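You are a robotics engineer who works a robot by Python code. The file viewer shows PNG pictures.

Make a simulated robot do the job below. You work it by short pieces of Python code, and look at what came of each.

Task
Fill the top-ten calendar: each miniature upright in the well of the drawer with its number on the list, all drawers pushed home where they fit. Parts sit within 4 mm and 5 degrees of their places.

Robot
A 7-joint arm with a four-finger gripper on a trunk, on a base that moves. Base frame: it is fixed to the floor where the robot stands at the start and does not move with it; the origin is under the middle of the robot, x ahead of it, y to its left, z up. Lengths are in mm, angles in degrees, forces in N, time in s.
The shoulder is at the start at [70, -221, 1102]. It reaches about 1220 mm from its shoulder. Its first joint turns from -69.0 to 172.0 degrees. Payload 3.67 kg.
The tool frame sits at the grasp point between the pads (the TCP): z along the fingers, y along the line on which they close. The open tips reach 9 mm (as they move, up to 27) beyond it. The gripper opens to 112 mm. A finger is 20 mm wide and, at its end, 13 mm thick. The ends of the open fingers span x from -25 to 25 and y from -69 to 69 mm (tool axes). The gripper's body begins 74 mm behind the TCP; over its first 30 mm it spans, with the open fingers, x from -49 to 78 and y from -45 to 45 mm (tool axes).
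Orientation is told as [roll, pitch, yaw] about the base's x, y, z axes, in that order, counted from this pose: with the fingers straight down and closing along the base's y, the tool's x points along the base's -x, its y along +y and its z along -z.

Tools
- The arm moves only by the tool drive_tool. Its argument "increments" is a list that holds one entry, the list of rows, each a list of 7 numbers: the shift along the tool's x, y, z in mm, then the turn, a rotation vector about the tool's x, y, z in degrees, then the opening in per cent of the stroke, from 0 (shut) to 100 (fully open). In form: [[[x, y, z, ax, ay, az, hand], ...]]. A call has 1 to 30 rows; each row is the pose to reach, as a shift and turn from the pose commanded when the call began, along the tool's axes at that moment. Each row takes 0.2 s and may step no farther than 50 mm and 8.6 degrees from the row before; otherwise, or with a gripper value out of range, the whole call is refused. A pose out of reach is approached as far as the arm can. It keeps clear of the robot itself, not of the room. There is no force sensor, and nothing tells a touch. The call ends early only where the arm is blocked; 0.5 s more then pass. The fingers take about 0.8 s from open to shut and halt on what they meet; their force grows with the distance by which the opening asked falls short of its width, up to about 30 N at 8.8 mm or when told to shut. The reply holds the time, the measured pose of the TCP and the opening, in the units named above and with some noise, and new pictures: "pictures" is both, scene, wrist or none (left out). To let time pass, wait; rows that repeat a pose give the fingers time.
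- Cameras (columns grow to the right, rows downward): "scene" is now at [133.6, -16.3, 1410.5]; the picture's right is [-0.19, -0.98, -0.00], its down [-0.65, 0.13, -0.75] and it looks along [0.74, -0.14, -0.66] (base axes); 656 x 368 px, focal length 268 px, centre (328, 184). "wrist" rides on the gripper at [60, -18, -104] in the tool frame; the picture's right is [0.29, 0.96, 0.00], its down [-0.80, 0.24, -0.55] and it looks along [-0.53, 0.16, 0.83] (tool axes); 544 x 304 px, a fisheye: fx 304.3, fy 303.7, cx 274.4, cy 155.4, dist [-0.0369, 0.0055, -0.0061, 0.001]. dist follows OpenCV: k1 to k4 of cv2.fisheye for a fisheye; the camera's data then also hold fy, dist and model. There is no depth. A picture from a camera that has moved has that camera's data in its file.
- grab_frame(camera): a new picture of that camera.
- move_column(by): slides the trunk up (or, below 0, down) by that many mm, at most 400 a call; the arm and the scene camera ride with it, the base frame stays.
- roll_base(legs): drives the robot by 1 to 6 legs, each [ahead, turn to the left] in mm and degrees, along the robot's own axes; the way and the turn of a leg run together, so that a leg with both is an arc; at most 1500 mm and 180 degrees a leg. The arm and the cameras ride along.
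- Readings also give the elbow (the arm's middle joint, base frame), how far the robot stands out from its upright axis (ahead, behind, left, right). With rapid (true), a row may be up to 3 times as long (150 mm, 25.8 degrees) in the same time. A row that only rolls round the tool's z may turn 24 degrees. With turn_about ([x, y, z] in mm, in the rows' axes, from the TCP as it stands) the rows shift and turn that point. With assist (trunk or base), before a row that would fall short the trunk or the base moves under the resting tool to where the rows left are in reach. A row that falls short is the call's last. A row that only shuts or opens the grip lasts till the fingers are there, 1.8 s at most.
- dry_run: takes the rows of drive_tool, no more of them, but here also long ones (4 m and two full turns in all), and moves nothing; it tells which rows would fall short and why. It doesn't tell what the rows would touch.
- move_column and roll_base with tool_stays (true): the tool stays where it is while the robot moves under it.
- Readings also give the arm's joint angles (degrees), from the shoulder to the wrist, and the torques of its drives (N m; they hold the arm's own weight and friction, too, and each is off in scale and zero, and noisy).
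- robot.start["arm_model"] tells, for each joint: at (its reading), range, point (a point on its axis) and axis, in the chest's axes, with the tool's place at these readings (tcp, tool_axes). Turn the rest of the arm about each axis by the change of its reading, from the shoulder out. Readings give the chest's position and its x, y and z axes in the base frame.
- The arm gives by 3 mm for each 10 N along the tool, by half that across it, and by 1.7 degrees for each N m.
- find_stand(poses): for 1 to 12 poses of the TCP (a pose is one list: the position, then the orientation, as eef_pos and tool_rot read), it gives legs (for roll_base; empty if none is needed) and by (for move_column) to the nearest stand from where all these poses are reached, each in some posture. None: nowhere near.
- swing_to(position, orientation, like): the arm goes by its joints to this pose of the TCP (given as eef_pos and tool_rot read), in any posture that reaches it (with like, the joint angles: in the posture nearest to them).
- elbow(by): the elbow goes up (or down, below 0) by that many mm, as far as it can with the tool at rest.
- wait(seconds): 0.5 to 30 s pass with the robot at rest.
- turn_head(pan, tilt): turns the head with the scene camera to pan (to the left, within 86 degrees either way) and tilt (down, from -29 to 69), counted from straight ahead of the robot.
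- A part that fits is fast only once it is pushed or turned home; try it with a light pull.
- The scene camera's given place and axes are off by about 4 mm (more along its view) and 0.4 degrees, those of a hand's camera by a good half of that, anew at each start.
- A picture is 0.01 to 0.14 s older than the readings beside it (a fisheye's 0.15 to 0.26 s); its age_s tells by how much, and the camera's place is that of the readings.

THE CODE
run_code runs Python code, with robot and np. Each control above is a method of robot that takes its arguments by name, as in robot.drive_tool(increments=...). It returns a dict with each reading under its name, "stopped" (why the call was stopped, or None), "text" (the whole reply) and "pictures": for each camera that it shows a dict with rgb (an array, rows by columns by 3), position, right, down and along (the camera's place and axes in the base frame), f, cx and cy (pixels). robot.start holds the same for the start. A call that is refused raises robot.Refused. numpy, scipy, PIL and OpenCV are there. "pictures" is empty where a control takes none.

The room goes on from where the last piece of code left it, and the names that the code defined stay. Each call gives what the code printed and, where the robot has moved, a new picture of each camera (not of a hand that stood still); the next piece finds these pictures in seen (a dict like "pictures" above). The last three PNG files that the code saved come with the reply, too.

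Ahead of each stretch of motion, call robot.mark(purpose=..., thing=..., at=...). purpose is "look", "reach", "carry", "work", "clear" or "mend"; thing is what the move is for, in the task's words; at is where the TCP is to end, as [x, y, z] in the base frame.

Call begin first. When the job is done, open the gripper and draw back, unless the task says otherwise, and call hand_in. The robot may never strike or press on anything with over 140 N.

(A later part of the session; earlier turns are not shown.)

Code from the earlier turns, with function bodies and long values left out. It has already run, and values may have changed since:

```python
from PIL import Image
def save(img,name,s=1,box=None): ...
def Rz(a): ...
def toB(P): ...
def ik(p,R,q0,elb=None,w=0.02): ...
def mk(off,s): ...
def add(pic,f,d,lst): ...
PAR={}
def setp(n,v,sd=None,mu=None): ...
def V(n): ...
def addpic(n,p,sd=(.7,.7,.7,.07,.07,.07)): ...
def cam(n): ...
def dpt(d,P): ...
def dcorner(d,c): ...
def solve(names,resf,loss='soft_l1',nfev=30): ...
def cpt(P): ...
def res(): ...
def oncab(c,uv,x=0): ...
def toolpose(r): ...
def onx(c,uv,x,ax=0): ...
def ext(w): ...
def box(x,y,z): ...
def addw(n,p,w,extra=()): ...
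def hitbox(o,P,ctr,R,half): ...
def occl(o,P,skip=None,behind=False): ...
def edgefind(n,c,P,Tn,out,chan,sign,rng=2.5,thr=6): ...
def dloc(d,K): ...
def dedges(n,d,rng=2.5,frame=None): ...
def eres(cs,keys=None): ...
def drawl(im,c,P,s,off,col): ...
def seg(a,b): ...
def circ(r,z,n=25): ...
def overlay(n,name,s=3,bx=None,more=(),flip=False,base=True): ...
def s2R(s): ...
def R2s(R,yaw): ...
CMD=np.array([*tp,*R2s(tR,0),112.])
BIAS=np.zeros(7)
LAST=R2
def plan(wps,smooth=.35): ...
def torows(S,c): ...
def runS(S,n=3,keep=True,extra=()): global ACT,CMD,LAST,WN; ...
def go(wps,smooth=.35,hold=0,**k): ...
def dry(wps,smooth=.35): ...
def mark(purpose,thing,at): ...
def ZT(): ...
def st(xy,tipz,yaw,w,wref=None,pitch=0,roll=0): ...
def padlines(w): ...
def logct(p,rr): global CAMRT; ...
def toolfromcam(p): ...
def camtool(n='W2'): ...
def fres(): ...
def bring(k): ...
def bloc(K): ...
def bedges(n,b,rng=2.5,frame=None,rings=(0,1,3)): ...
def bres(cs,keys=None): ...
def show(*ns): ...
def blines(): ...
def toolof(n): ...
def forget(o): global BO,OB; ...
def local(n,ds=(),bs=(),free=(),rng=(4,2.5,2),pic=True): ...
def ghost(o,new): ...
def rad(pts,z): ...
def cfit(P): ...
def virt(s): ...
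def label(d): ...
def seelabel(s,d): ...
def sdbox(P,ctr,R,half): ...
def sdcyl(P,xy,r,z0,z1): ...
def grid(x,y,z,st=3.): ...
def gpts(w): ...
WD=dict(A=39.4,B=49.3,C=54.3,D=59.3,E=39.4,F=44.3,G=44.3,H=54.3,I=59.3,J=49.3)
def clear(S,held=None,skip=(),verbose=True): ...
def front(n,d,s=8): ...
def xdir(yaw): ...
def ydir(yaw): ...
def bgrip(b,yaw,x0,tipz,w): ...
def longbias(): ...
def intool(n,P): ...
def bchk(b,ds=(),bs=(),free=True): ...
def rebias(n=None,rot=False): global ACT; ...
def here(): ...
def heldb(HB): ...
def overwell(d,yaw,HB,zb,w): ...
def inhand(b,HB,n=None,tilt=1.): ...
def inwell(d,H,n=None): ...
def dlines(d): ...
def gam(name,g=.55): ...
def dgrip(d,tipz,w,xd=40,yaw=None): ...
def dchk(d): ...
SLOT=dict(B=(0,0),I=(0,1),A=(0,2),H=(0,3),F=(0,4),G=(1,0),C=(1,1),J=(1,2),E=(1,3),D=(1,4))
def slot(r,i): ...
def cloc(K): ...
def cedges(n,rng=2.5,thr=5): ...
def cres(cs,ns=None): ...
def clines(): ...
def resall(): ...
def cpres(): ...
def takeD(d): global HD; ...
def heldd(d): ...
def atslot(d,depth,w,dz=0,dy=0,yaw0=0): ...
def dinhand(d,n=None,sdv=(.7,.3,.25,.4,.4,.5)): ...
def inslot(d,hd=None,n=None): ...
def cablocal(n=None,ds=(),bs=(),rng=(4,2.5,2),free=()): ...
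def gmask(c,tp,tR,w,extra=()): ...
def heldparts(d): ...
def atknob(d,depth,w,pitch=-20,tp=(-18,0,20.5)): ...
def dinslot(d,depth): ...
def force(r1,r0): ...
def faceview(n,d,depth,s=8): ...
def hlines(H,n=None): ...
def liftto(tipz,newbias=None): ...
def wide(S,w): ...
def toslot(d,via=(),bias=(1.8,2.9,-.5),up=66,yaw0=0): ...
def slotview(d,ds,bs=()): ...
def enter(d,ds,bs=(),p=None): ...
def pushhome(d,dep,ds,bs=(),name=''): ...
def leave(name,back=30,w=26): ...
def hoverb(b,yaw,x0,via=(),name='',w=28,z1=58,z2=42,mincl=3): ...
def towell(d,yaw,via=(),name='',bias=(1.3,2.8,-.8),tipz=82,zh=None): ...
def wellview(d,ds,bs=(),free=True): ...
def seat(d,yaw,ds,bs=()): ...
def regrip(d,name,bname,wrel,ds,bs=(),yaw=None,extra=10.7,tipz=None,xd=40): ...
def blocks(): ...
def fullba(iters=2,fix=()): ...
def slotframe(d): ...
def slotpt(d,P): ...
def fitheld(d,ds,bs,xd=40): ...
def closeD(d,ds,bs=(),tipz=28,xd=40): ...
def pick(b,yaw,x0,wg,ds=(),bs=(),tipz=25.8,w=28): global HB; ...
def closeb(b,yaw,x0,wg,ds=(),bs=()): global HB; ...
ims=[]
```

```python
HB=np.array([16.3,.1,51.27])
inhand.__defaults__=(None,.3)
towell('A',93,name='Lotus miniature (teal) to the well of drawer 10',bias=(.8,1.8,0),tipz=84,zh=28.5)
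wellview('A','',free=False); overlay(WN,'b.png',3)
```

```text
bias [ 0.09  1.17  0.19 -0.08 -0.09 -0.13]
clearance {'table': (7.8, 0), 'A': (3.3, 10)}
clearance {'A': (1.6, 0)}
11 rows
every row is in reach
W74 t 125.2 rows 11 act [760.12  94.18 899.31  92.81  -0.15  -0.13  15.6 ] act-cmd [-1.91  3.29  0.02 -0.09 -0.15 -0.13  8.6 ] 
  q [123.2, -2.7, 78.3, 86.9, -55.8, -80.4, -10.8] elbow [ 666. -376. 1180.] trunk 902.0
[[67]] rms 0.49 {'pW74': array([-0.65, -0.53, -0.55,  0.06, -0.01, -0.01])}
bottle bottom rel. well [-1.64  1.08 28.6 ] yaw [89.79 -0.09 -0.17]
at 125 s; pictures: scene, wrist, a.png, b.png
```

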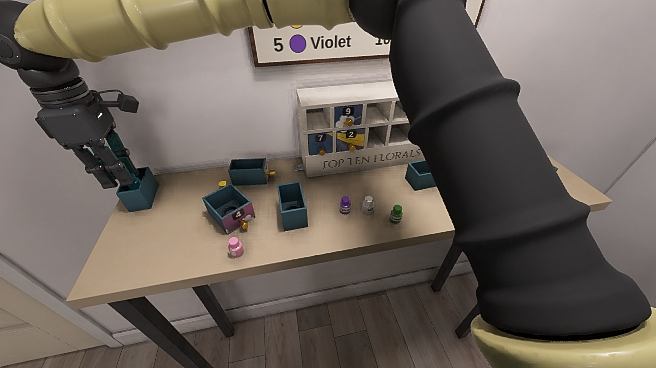

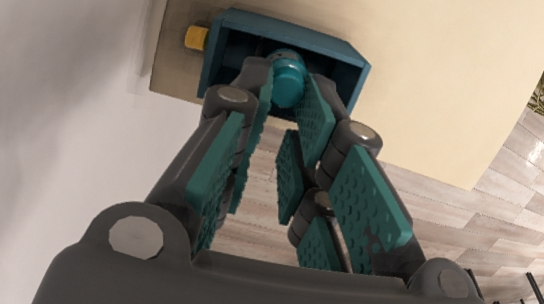

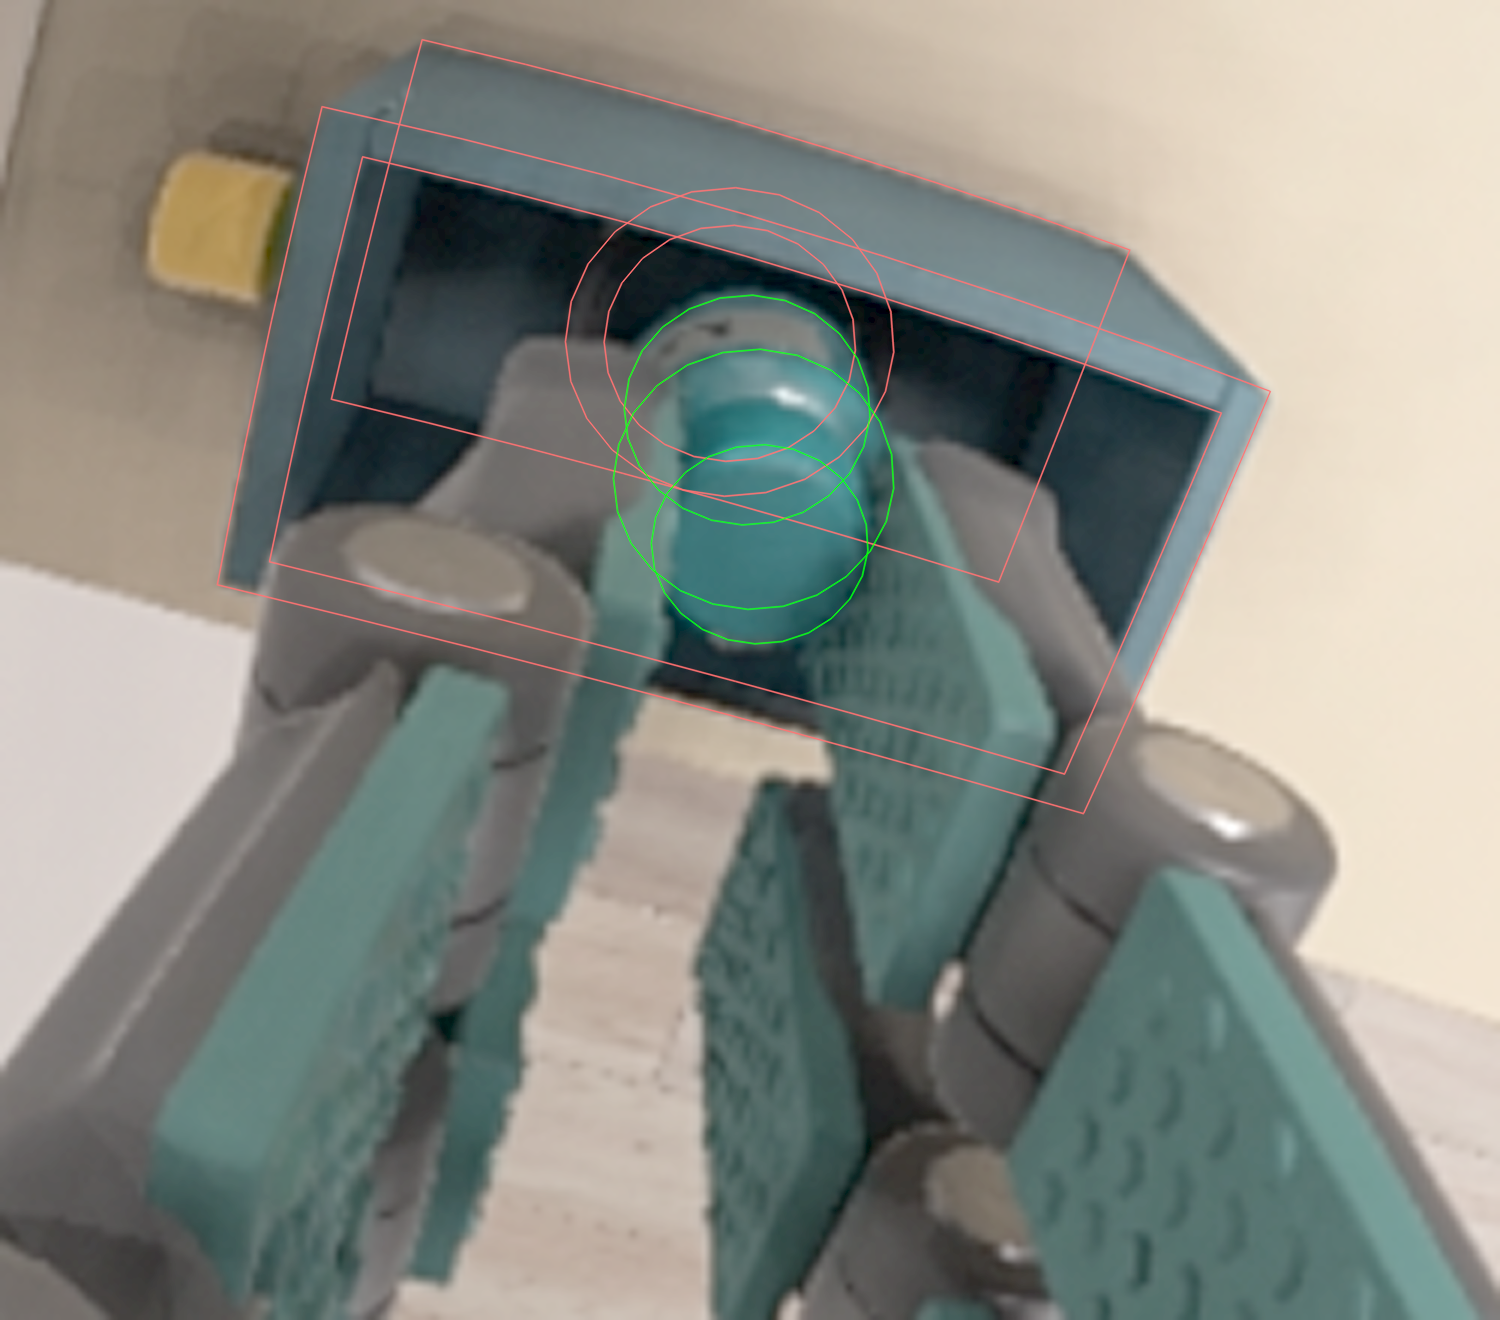

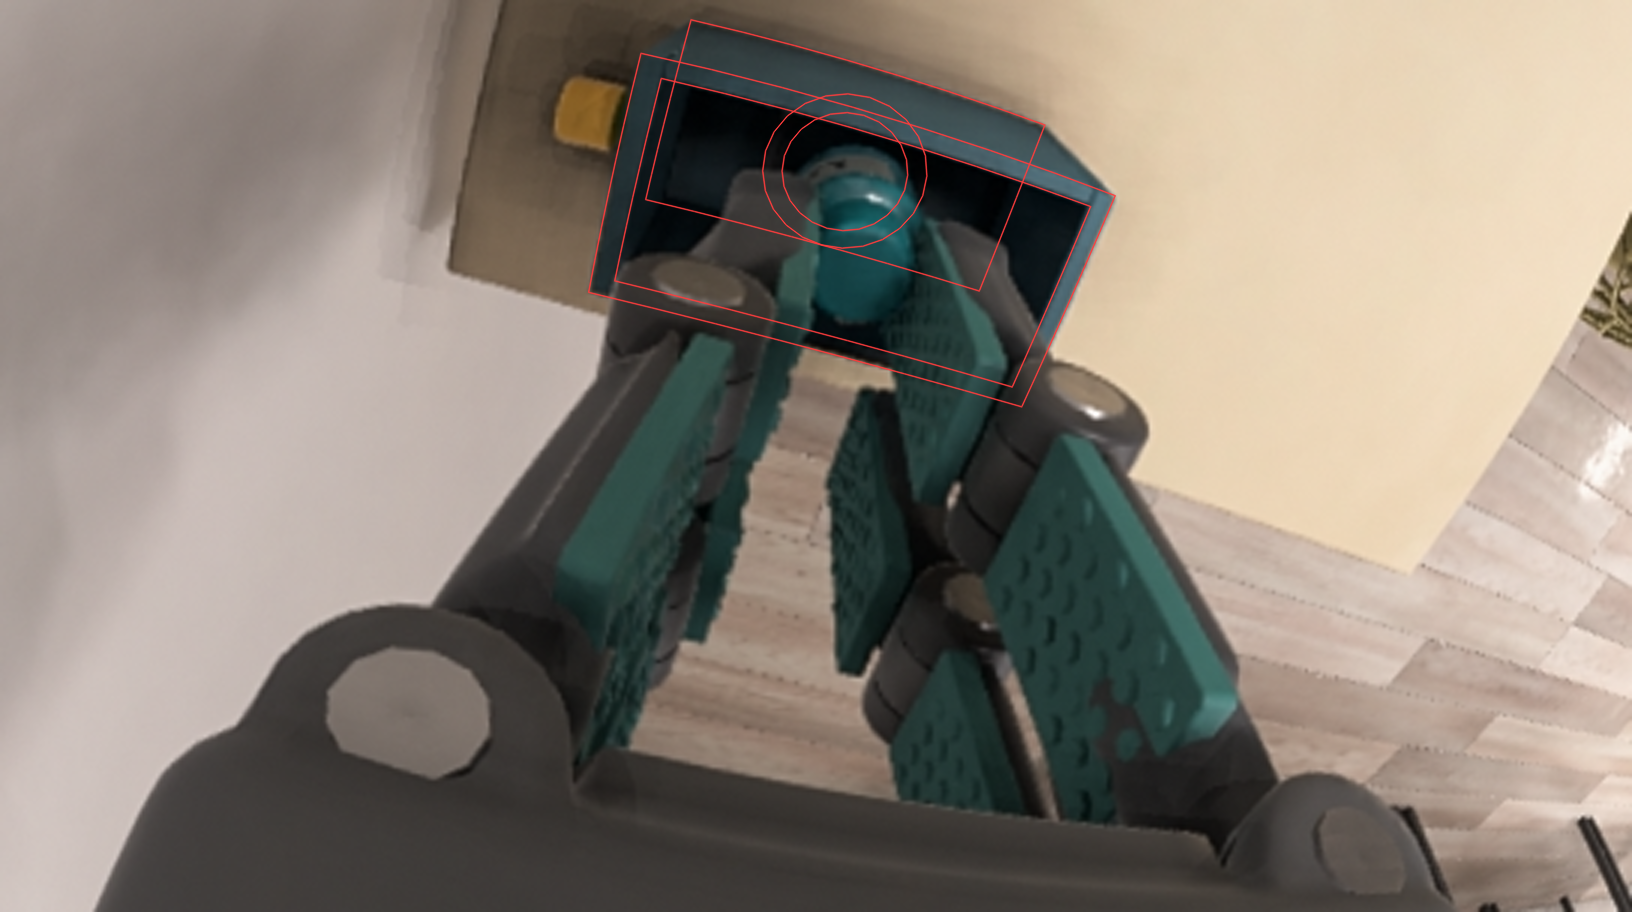

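```python
HB[0]=16.5
seat('A',93,'')
```

```text
bottle bottom rel. well [-1.64  0.88 28.6 ] yaw [89.79 -0.09 -0.17]
bias [-0.98  2.71  0.12 -0.1  -0.09 -0.17]
W75 t 126.3 rows 3 act [763.75  94.5  885.53  92.84  -0.08  -0.16  15.6 ] act-cmd [-0.05  4.32 -0.63 -0.06 -0.08 -0.16  8.6 ] 
  q [122.2, -2.6, 78.1, 87.2, -56.7, -79.9, -10.6] elbow [ 666. -376. 1169.] trunk 901.3
[[63]] rms 0.99 {'pW75': array([ 0.45, -0.56, -0.28,  0.06,  0.02,  0.  ]), 'dA': array([763.78,  76.42,   3.  ])}
bottle bottom rel. well [ 0.85  0.74 14.59] yaw [89.85 -0.02 -0.16]
bias [-0.28  3.47 -0.78 -0.05 -0.02 -0.16]
W76 t 126.9 rows 2 act [764.43  93.61 886.84  92.82  -0.08  -0.13  15.6 ] act-cmd [ 1.34  4.18 -0.23 -0.08 -0.08 -0.13  8.6 ] 
  q [122.3, -2.6, 78.1, 87.3, -56.7, -79.9, -10.6] elbow [ 666. -375. 1174.] trunk 901.3
[[60]] rms 0.98 {'pW76': array([ 1.74, -0.29,  1.14,  0.03,  0.07,  0.01]), 'dA': array([763.78,  76.42,   2.99])}
bottle bottom rel. well [-0.22  0.45 14.9 ] yaw [89.85 -0.03 -0.08]
bias [-0.54  3.88 -1.37 -0.05 -0.03 -0.08]
W77 t 128.0 rows 4 act [761.56  91.61 874.06  92.68  -0.16  -0.02  15.6 ] act-cmd [-1.69  2.43 -0.9  -0.22 -0.16 -0.02  8.6 ] 
  q [121.9, -2.5, 77.3, 88.1, -57.1, -78.9, -10.3] elbow [ 671. -377. 1168.] trunk 901.3
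[[53]] rms 0.55 {'pW77': array([-0.  ,  0.65, -0.98,  0.03,  0.02,  0.01]), 'dA': array([762.96,  76.24,   2.98])}
bottle bottom rel. well [-0.59 -1.03  4.38] yaw [89.69 -0.13 -0.01]
force [ 0.1  0.7 -1.3]
at 128 s; pictures: scene, wrist, a.png
```

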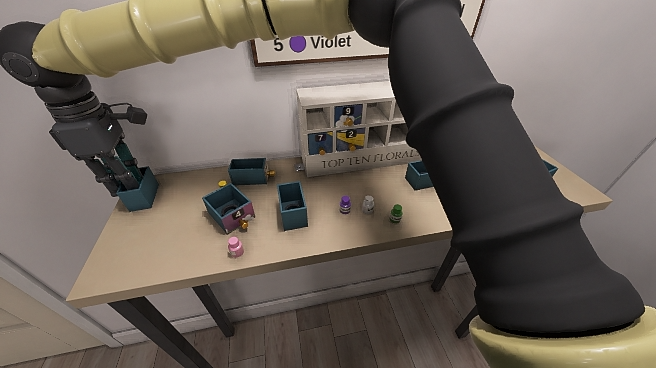

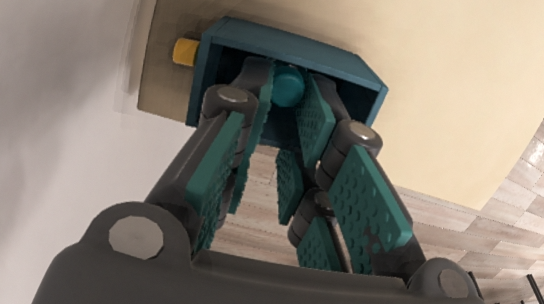

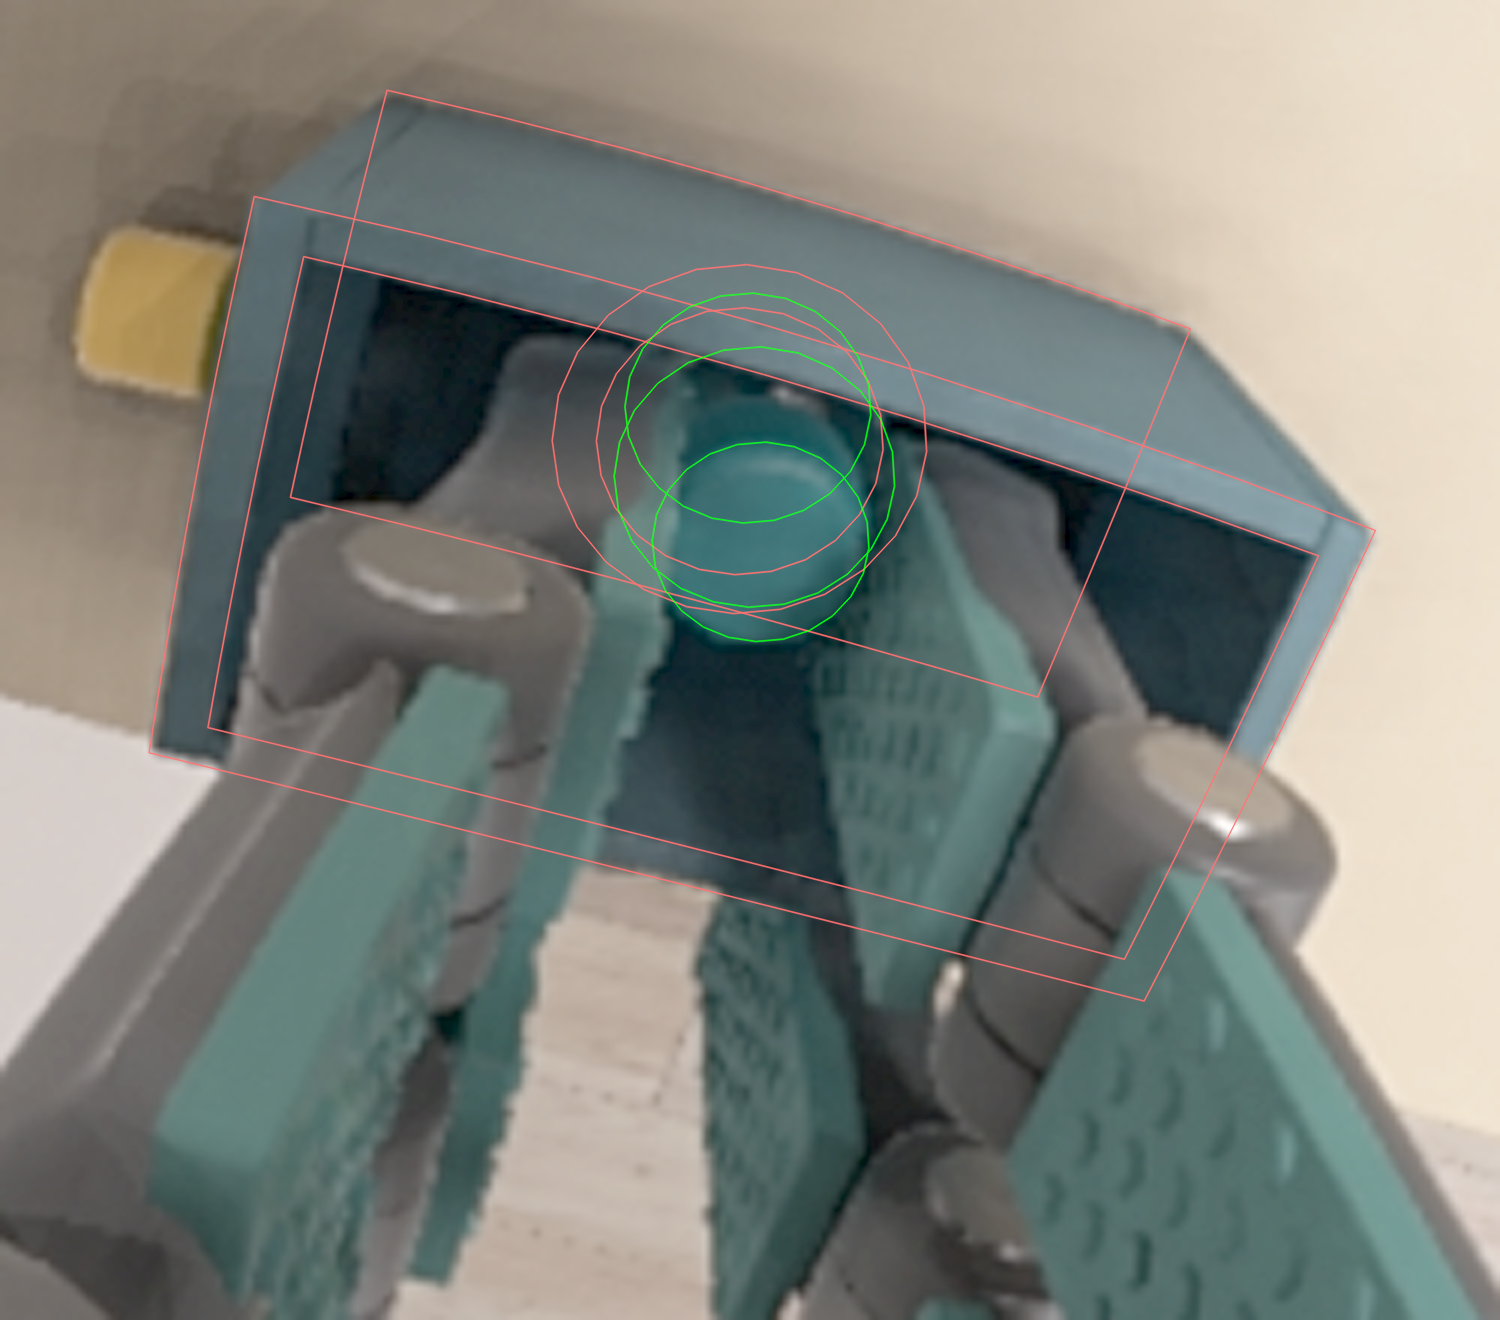

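```python
rebias(); a=here(); u=(Rz(V('dA')[2])@[-1,0,0]); t=a.copy(); t[:3]+=47*u+[0,-2,0.2]
mark('work','drawer 10: slide it away from the wall to make room for the hand',t)
r0=LAST; ghost('A','A5x'); PAR['dA'][0][:2]+=(47*u)[:2]+[0,-2]
print(PAR['dA'])
go([(t,55)],smooth=.3,extra=[heldb(HB)]); print(force(LAST,r0))
tp,tR=toolof(WN); PAR['dA'][0][:2]=(tp+tR@HB)[:2]-u[:2]*-1.0
overlay(WN,'b.png',3)
```

```text
bias [-1.7   2.37  0.24 -0.22 -0.13 -0.01]
[array([716.03,  71.79,   2.98]), array([793.,  73.,   0.]), array([1000., 1000., 1000.])]
W78 t 129.6 rows 6 act [719.37  88.58 874.68  92.82  -0.19  -0.08  15.6 ] act-cmd [ 3.06  3.85 -0.48 -0.08 -0.19 -0.08  8.6 ] 
  q [123.7, -1.7, 78.3, 93.9, -56.4, -77.0, -5.9] elbow [ 659. -388. 1182.] trunk 901.7
[-0.4 -0.6 -0.8]
at 130 s; pictures: scene, wrist, b.png
```

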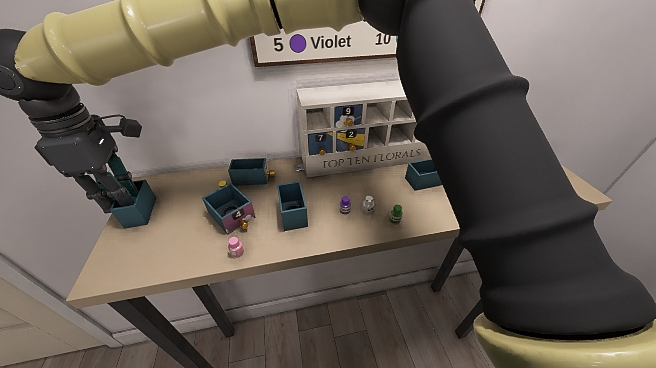

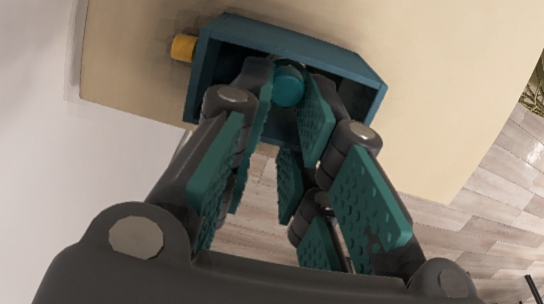

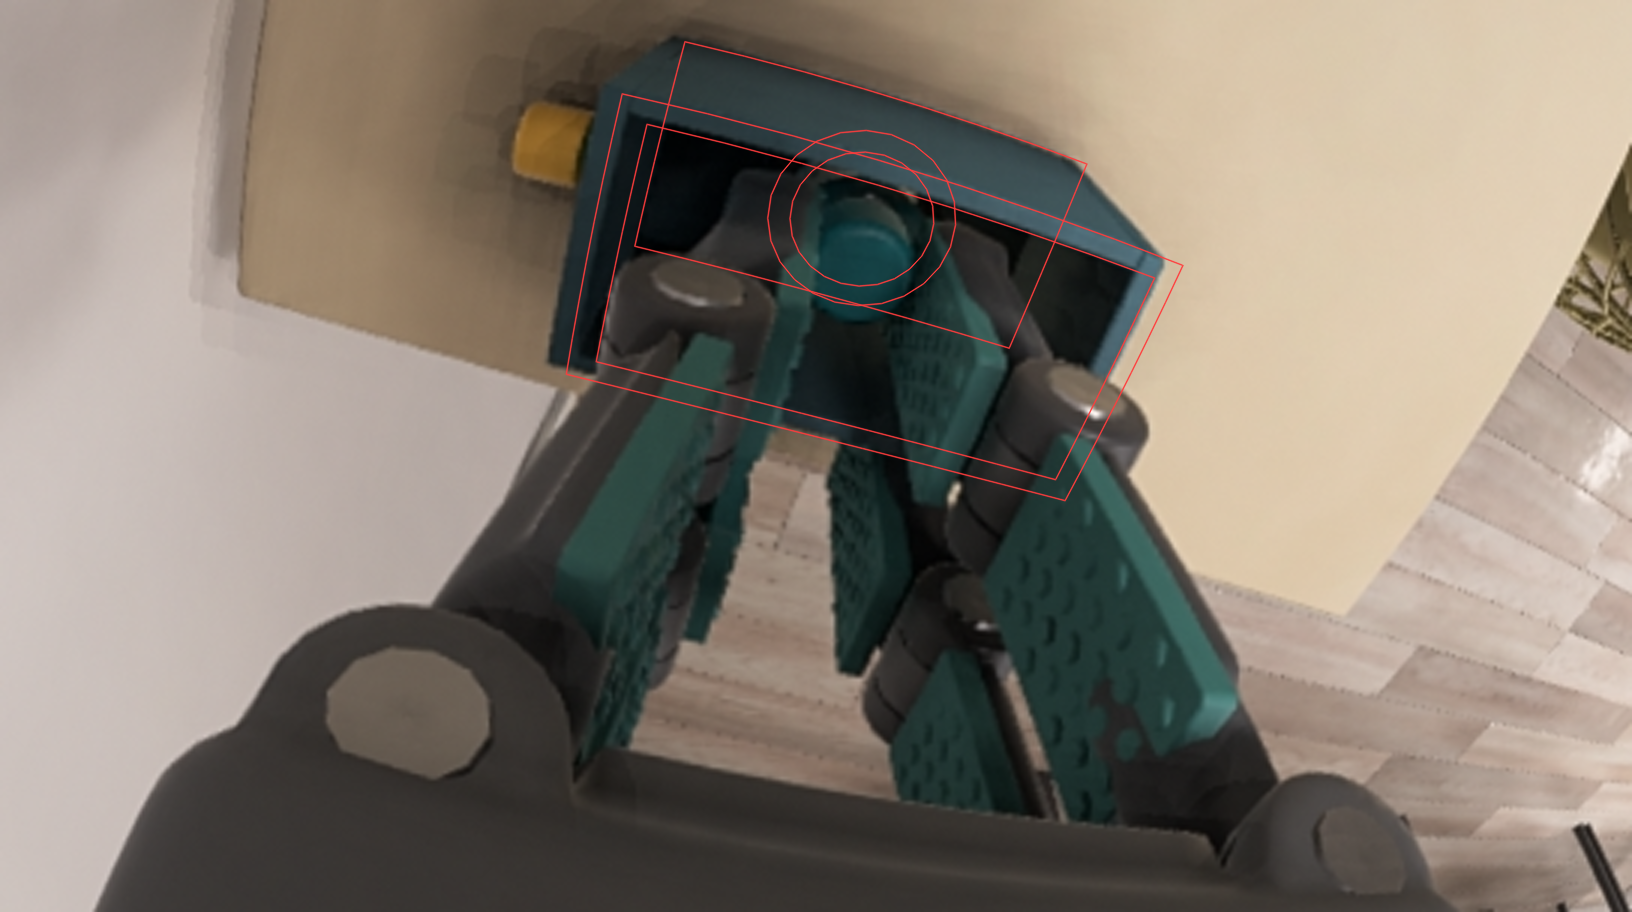

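```python
PAR['dA'][0][:2]+=[2.2,0]
wellview('A','')
ww=WD['A']+10.7; h=V('sA')[1]
a=here(); a[6]=25; b=a.copy(); b[2]=ZT()+h+9+ext(16)
wp=[(b,80),(dgrip('A',h+10,ww,40,183),120),(dgrip('A',h+3,ww,40,183),60)]
clear(plan(wp,.25)); clear(dgrip('A',28,ww,40,183)-BIAS); dry(wp,.25)
```

```text
[[60]] rms 0.57 {'pW78': array([-0.  ,  0.06, -0.09,  0.04,  0.01,  0.01]), 'dA': array([722.03,  71.95,   2.26])}
bottle bottom rel. well [-1.67  0.29  3.9 ] yaw [90.55 -0.15 -0.08]
clearance {'A': (0.5, 1), 'wall': (10.1, 14)}
clearance {'A': (5.2, 0), 'wall': (10.1, 0)}
15 rows
every row is in reach
at 130 s; pictures: scene, wrist, a.png
```

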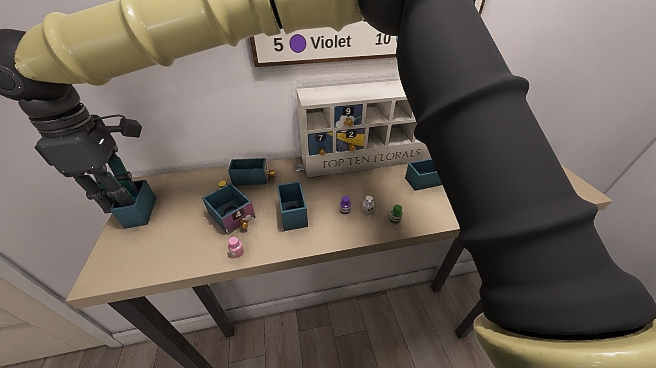

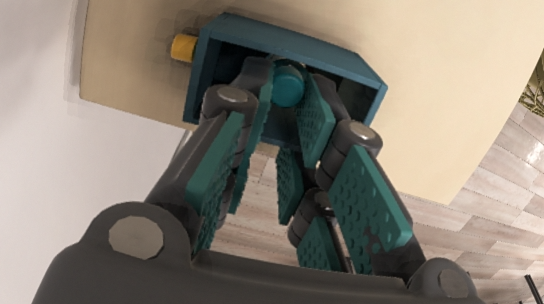

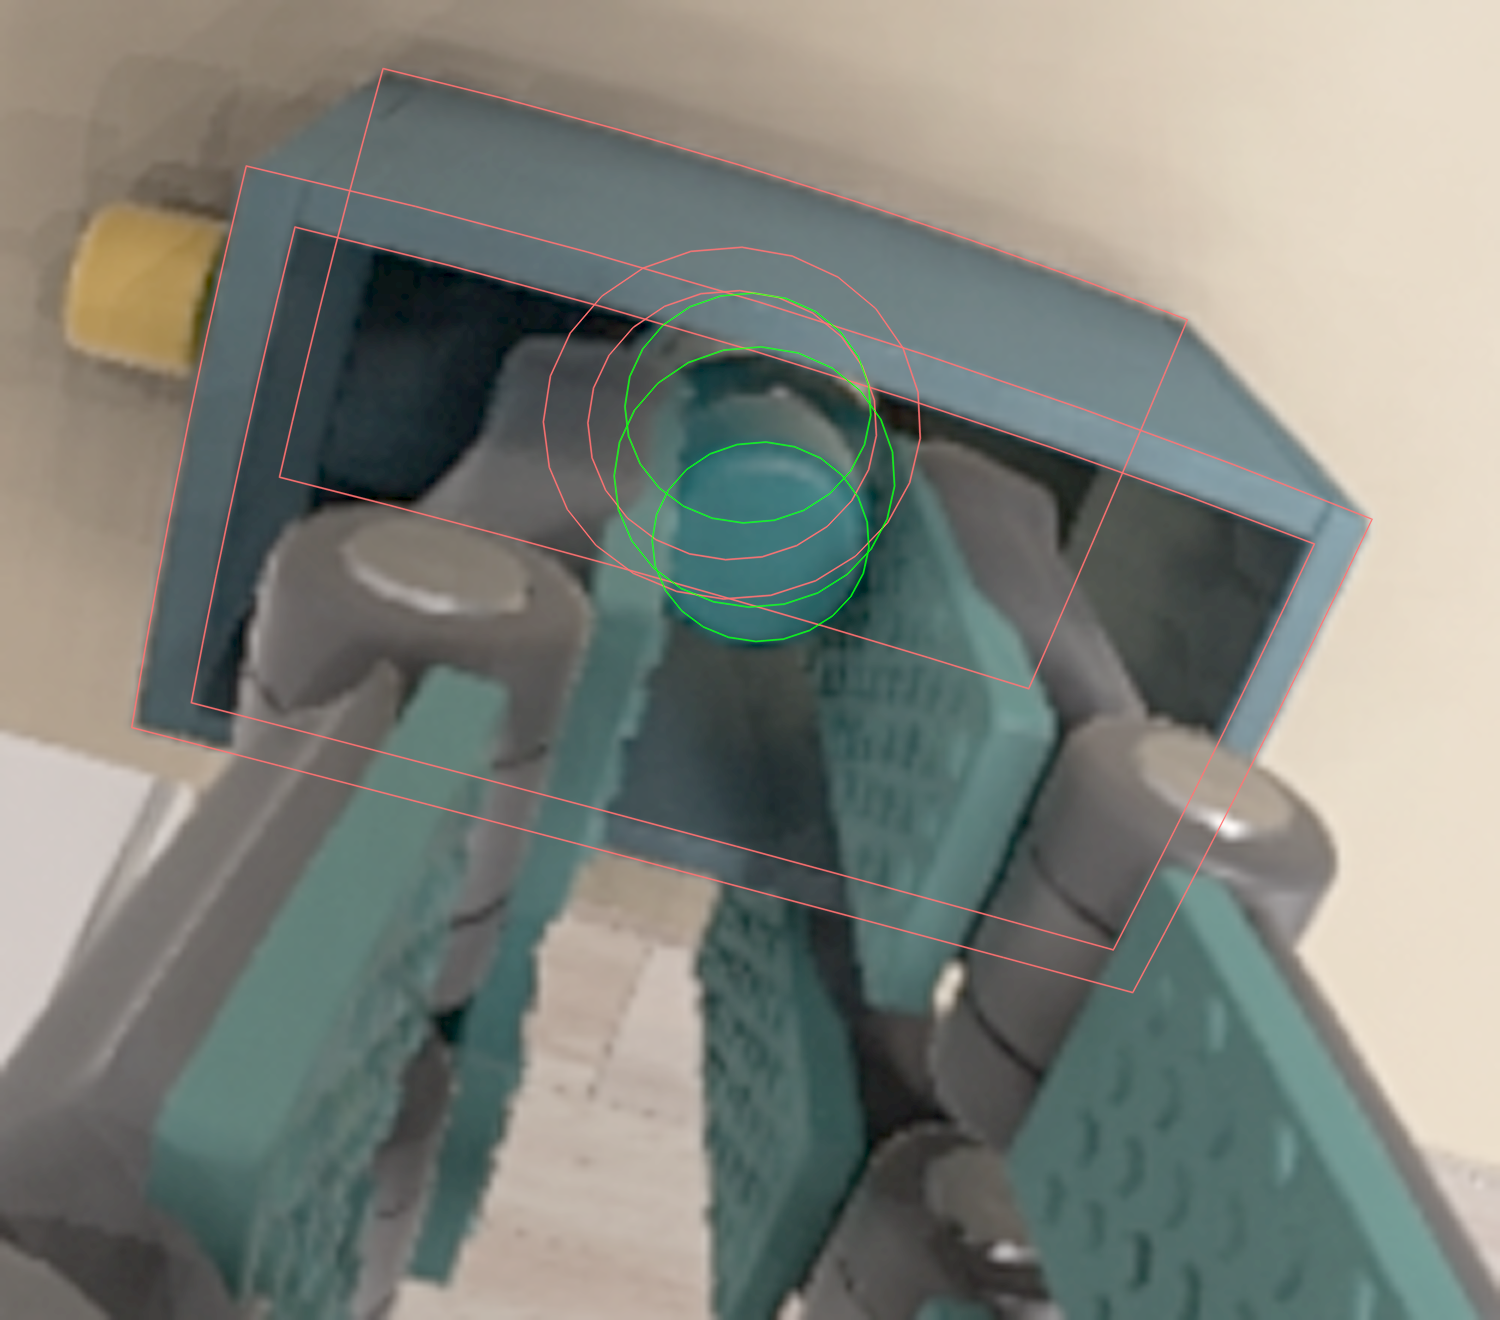

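```python
regrip('A','10','Lotus miniature (teal)',25,'DE',yaw=183)
save(front(WN,'A'),'c.png')
```

```text
bias [ 3.06  3.77 -0.42 -0.08 -0.15 -0.08]
W79 t 130.8 rows 2 act [719.57  88.43 874.31  92.81  -0.21  -0.03  24.8 ] act-cmd [ 3.25  3.7  -0.85 -0.09 -0.21 -0.03 -0.2 ] 
  q [123.7, -1.7, 78.3, 93.9, -56.4, -77.0, -5.9] elbow [ 659. -388. 1182.] trunk 901.7
clearance {'A': (1.7, 1), 'wall': (10.1, 14)}
clearance {'A': (5.2, 0), 'wall': (10.1, 0)}
W80 t 134.3 rows 15 act [759.91  73.29 900.47 182.17  -0.11  -0.15  49.7 ] act-cmd [ 0.98  3.54  0.24  0.01 -0.11 -0.15 -0.4 ] 
  q [112.5, 0.8, 90.2, 89.6, -67.4, -90.5, -94.4] elbow [ 705. -406. 1101.] trunk 902.8
[[73, 12, 91]] rms 0.65 {'pW80': array([ 0.24,  0.54,  0.91, -0.03, -0.03,  0.02]), 'dA': array([720.81,  70.94,   2.34])}
TCP in drawer [38.24  0.3  53.7 ] yaw [-0.2  -0.15 -0.15]
at 134 s; pictures: scene, wrist, b.png, c.png
```

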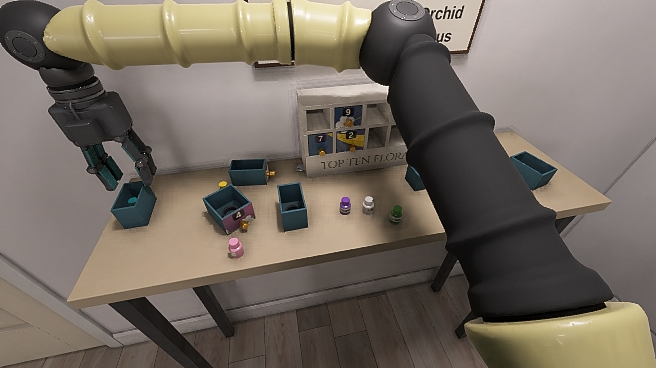

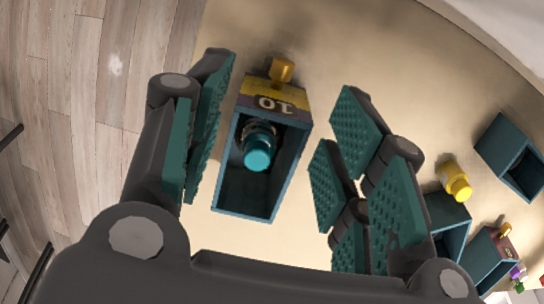

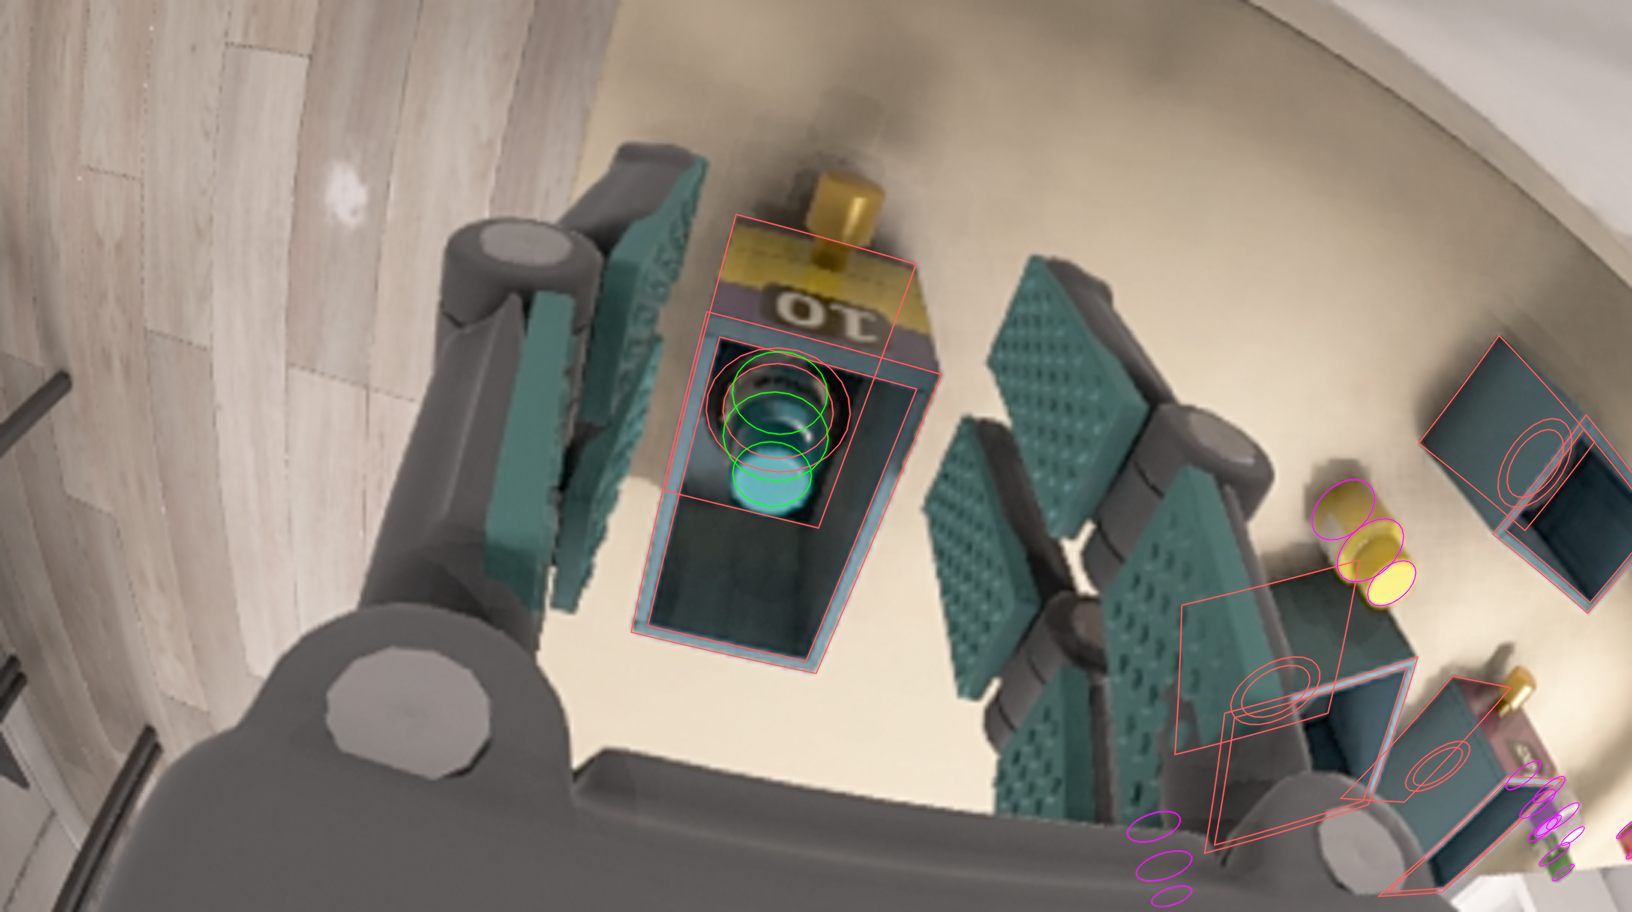

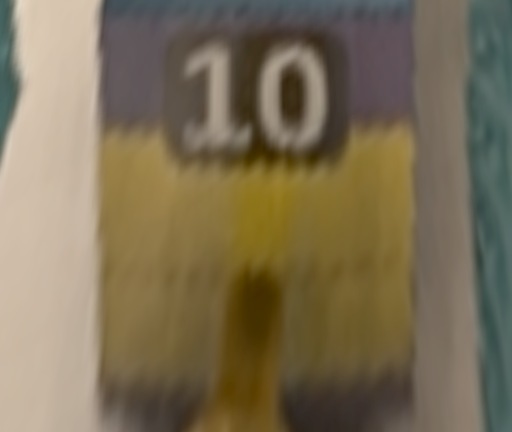

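```python
closeD('A','DE',['yellow'],tipz=28)
```

```text
bias [ 0.07  3.05 -0.17 -0.03 -0.15 -0.15]
W81 t 136.0 rows 6 act [761.72  72.81 875.75 182.49  -0.08  -0.11  40.1 ] act-cmd [ 1.01  3.29  1.22  0.25 -0.08 -0.11  9.2 ] 
  q [111.6, 0.9, 88.6, 90.5, -68.4, -88.7, -94.7] elbow [ 711. -406. 1094.] trunk 902.7
[[12, 69, 32]] rms 0.74 {'pW81': array([ 0.23,  0.1 ,  0.23, -0.  ,  0.01,  0.  ])}
[[50, 11, 69, 34]] rms 0.64 {'pW81': array([ 0.11,  0.08, -0.02, -0.02, -0.02, -0.01]), 'dA': array([720.64,  71.06,   2.25])}
TCP in drawer [41.05  0.04 29.47] yaw [ 0.24 -0.1  -0.13]
HD [-40.95  -0.01  56.38] [-0.13  0.1   0.24]
at 136 s; pictures: scene, wrist, c.png
```

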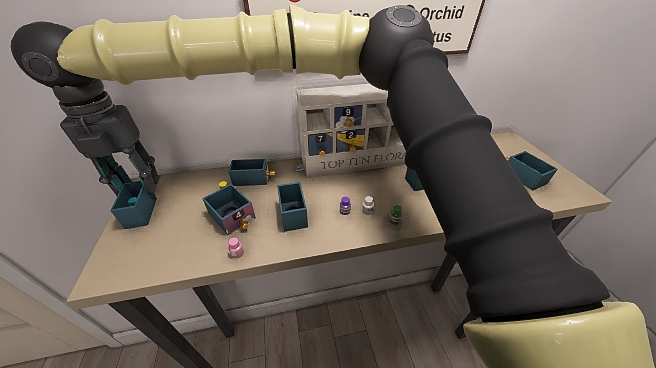

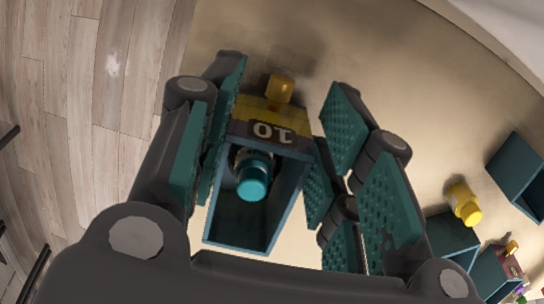

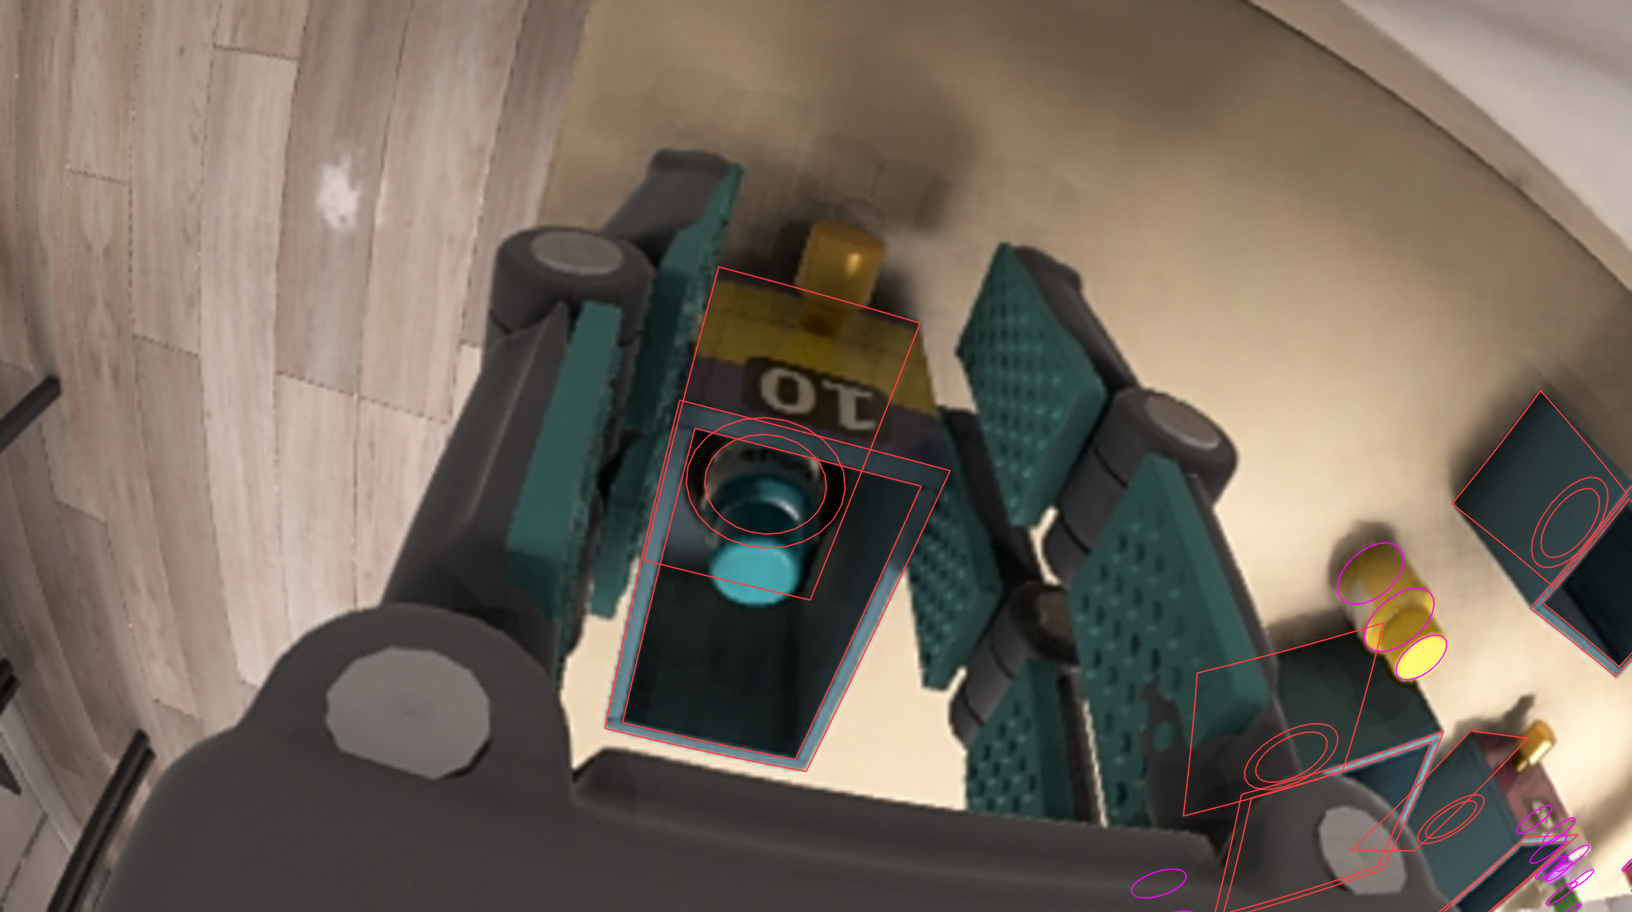

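```python
via=[(np.array([655,-140,ZT()+29.5+68+ext(40),88,0,0,WD['A']-8.5]),200)]
wp=toslot('A',via=via,bias=(1.2,2.8,-.8),up=66)
print(np.round([w[0] for w in wp],1)); print(slot(*SLOT['A']))
```

```text
bias [ 0.95  3.18  1.3   0.26 -0.1  -0.13]
clearance {'wall': (10.1, 0), 'table': (5.9, 0), 'D': (24.3, 9), 'F': (16.9, 20), 'knobB': (7.4, 21), 'cab': (4.5, 29), 'knobC': (11.5, 22), 'knobI': (4.3, 23)}
30 rows
would fall short: row 27, 28, 29, 30 (row 27: joint 6, 7 at its end (1 is at the shoulder); short by 4.0 mm and 109.0 degrees; another posture of the arm reaches the last pose; with assist the robot looks for a place from which the rows are in reach)
[[ 761.9   72.3  939.7  182.3    0.     0.    30.9]
 [ 655.  -140.   943.8   88.     0.     0.    30.9]
 [ 658.2 -421.3  942.4    0.6   -0.1   -0.1   30.9]
 [ 677.7 -421.2  936.1    0.6   -0.1   -0.1   30.9]]
(np.float64(-135.81178891289014), np.float64(-177.40035626495023), np.float64(58.540768730111424), np.float64(112.21036956985897))
at 136 s; pictures: scene, wrist
```

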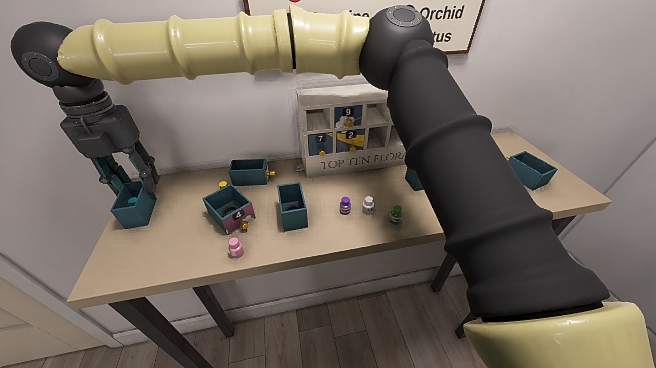

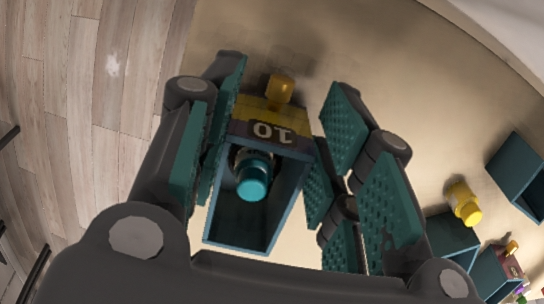

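```python
_torows=torows
def torows(S,C):
    rows=np.array(_torows(S,C)); prev=np.zeros(3)
    for r in rows:
        v=r[3:6]; n=np.linalg.norm(v)
        if n>1e-6:
            v2=v*(1-360/n)
            if np.linalg.norm(v2-prev)<np.linalg.norm(v-prev): r[3:6]=v2
        prev=r[3:6].copy()
    return rows.round(3).tolist()
print(np.array(torows(plan(wp),CMD))[-7:]); dry(wp)
```

```text
[[-121.42  435.06  -68.93    0.14    0.14  165.04   27.59]
 [-122.13  460.69  -68.8     0.15    0.17  173.01   27.59]
 [-121.55  481.72  -68.31    0.16    0.2   179.54   27.59]
 [-117.18  489.39  -66.79    0.16    0.21  181.87   27.59]
 [-110.71  489.6   -64.7     0.16    0.21  181.87   27.59]
 [-105.38  489.78  -62.97    0.16    0.21  181.87   27.59]
 [-103.44  489.85  -62.35    0.16    0.21  181.87   27.59]]
30 rows
every row is in reach
at 136 s; pictures: scene, wrist
```

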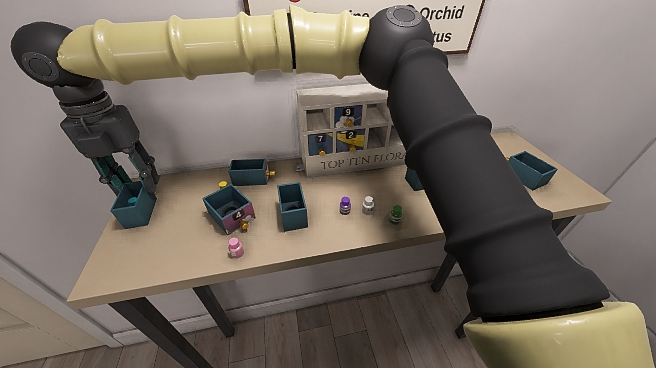

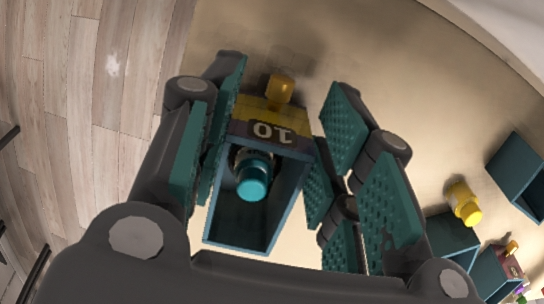

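```python
def toslot(d,via=(),bias=(1.2,2.8,-.8),up=66,yaw0=0,stand=-32):
    rebias(); wg=WD[d]-8.5; a=here(); a[2]+=up; a[6]=wg; a[:3]+=np.array(bias)-BIAS[:3]; BIAS[:3]=bias; BIAS[3]=.2
    wp=[(a,140)]+list(via)+[(atslot(d,stand,wg,6 if SLOT[d][0]==0 else 0,yaw0=yaw0),200),(atslot(d,-4.5,wg,-.3,yaw0=yaw0),45)]
    c=clear(wide(plan(wp),WD[d]),heldd(d)); dry(wp)
    if min(v[0] for v in c.values())<2.5: raise RuntimeError('too close')
    return wp
via=[(np.array([648,-140,ZT()+29.5+68+ext(40),88,0,0,WD['A']-8.5]),200)]
wp=toslot('A',via=via)
mark('carry','drawer 10 to its slot',atslot('A',48,40)); go(wp,extra=heldparts('A')); hd,ls=dinhand('A'); p=slotview('A','FG',['violet','white','green','red'])
```

```text
bias [ 0.95  3.18  1.3   0.26 -0.1  -0.13]
clearance {'wall': (10.1, 0), 'table': (5.9, 0), 'D': (24.5, 10), 'F': (16.9, 20), 'knobB': (15.1, 21), 'knobC': (15.9, 22), 'knobI': (12.0, 23), 'cab': (4.5, 29)}
30 rows
every row is in reach
W82 t 142.3 rows 30 act [ 677.12 -421.34  935.99    0.51   -0.17    0.03   40.1 ] act-cmd [ 0.65  2.65 -0.89  0.14 -0.07  0.16  9.2 ] 
  q [149.2, 52.2, 54.8, 126.2, -54.6, -84.1, 59.2] elbow [ 410. -821. 1185.] trunk 901.2
drawer in hand 41 [ 0.02  0.04  0.08 -0.01  0.33 -0.05] rms 0.44
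[46, 111, 99, 47, 41, 0, 0] rms 0.56 [ 0.78 -1.05 -0.33  0.    0.04 -0.03] sd [0.14 0.14 0.07 0.04 0.03 0.01]
back of drawer rel. slot (depth,y,z) [-6.26  0.51 -0.64] rot [ 0.17 -0.06 -0.02]
at 142 s; pictures: scene, wrist, a.png
```

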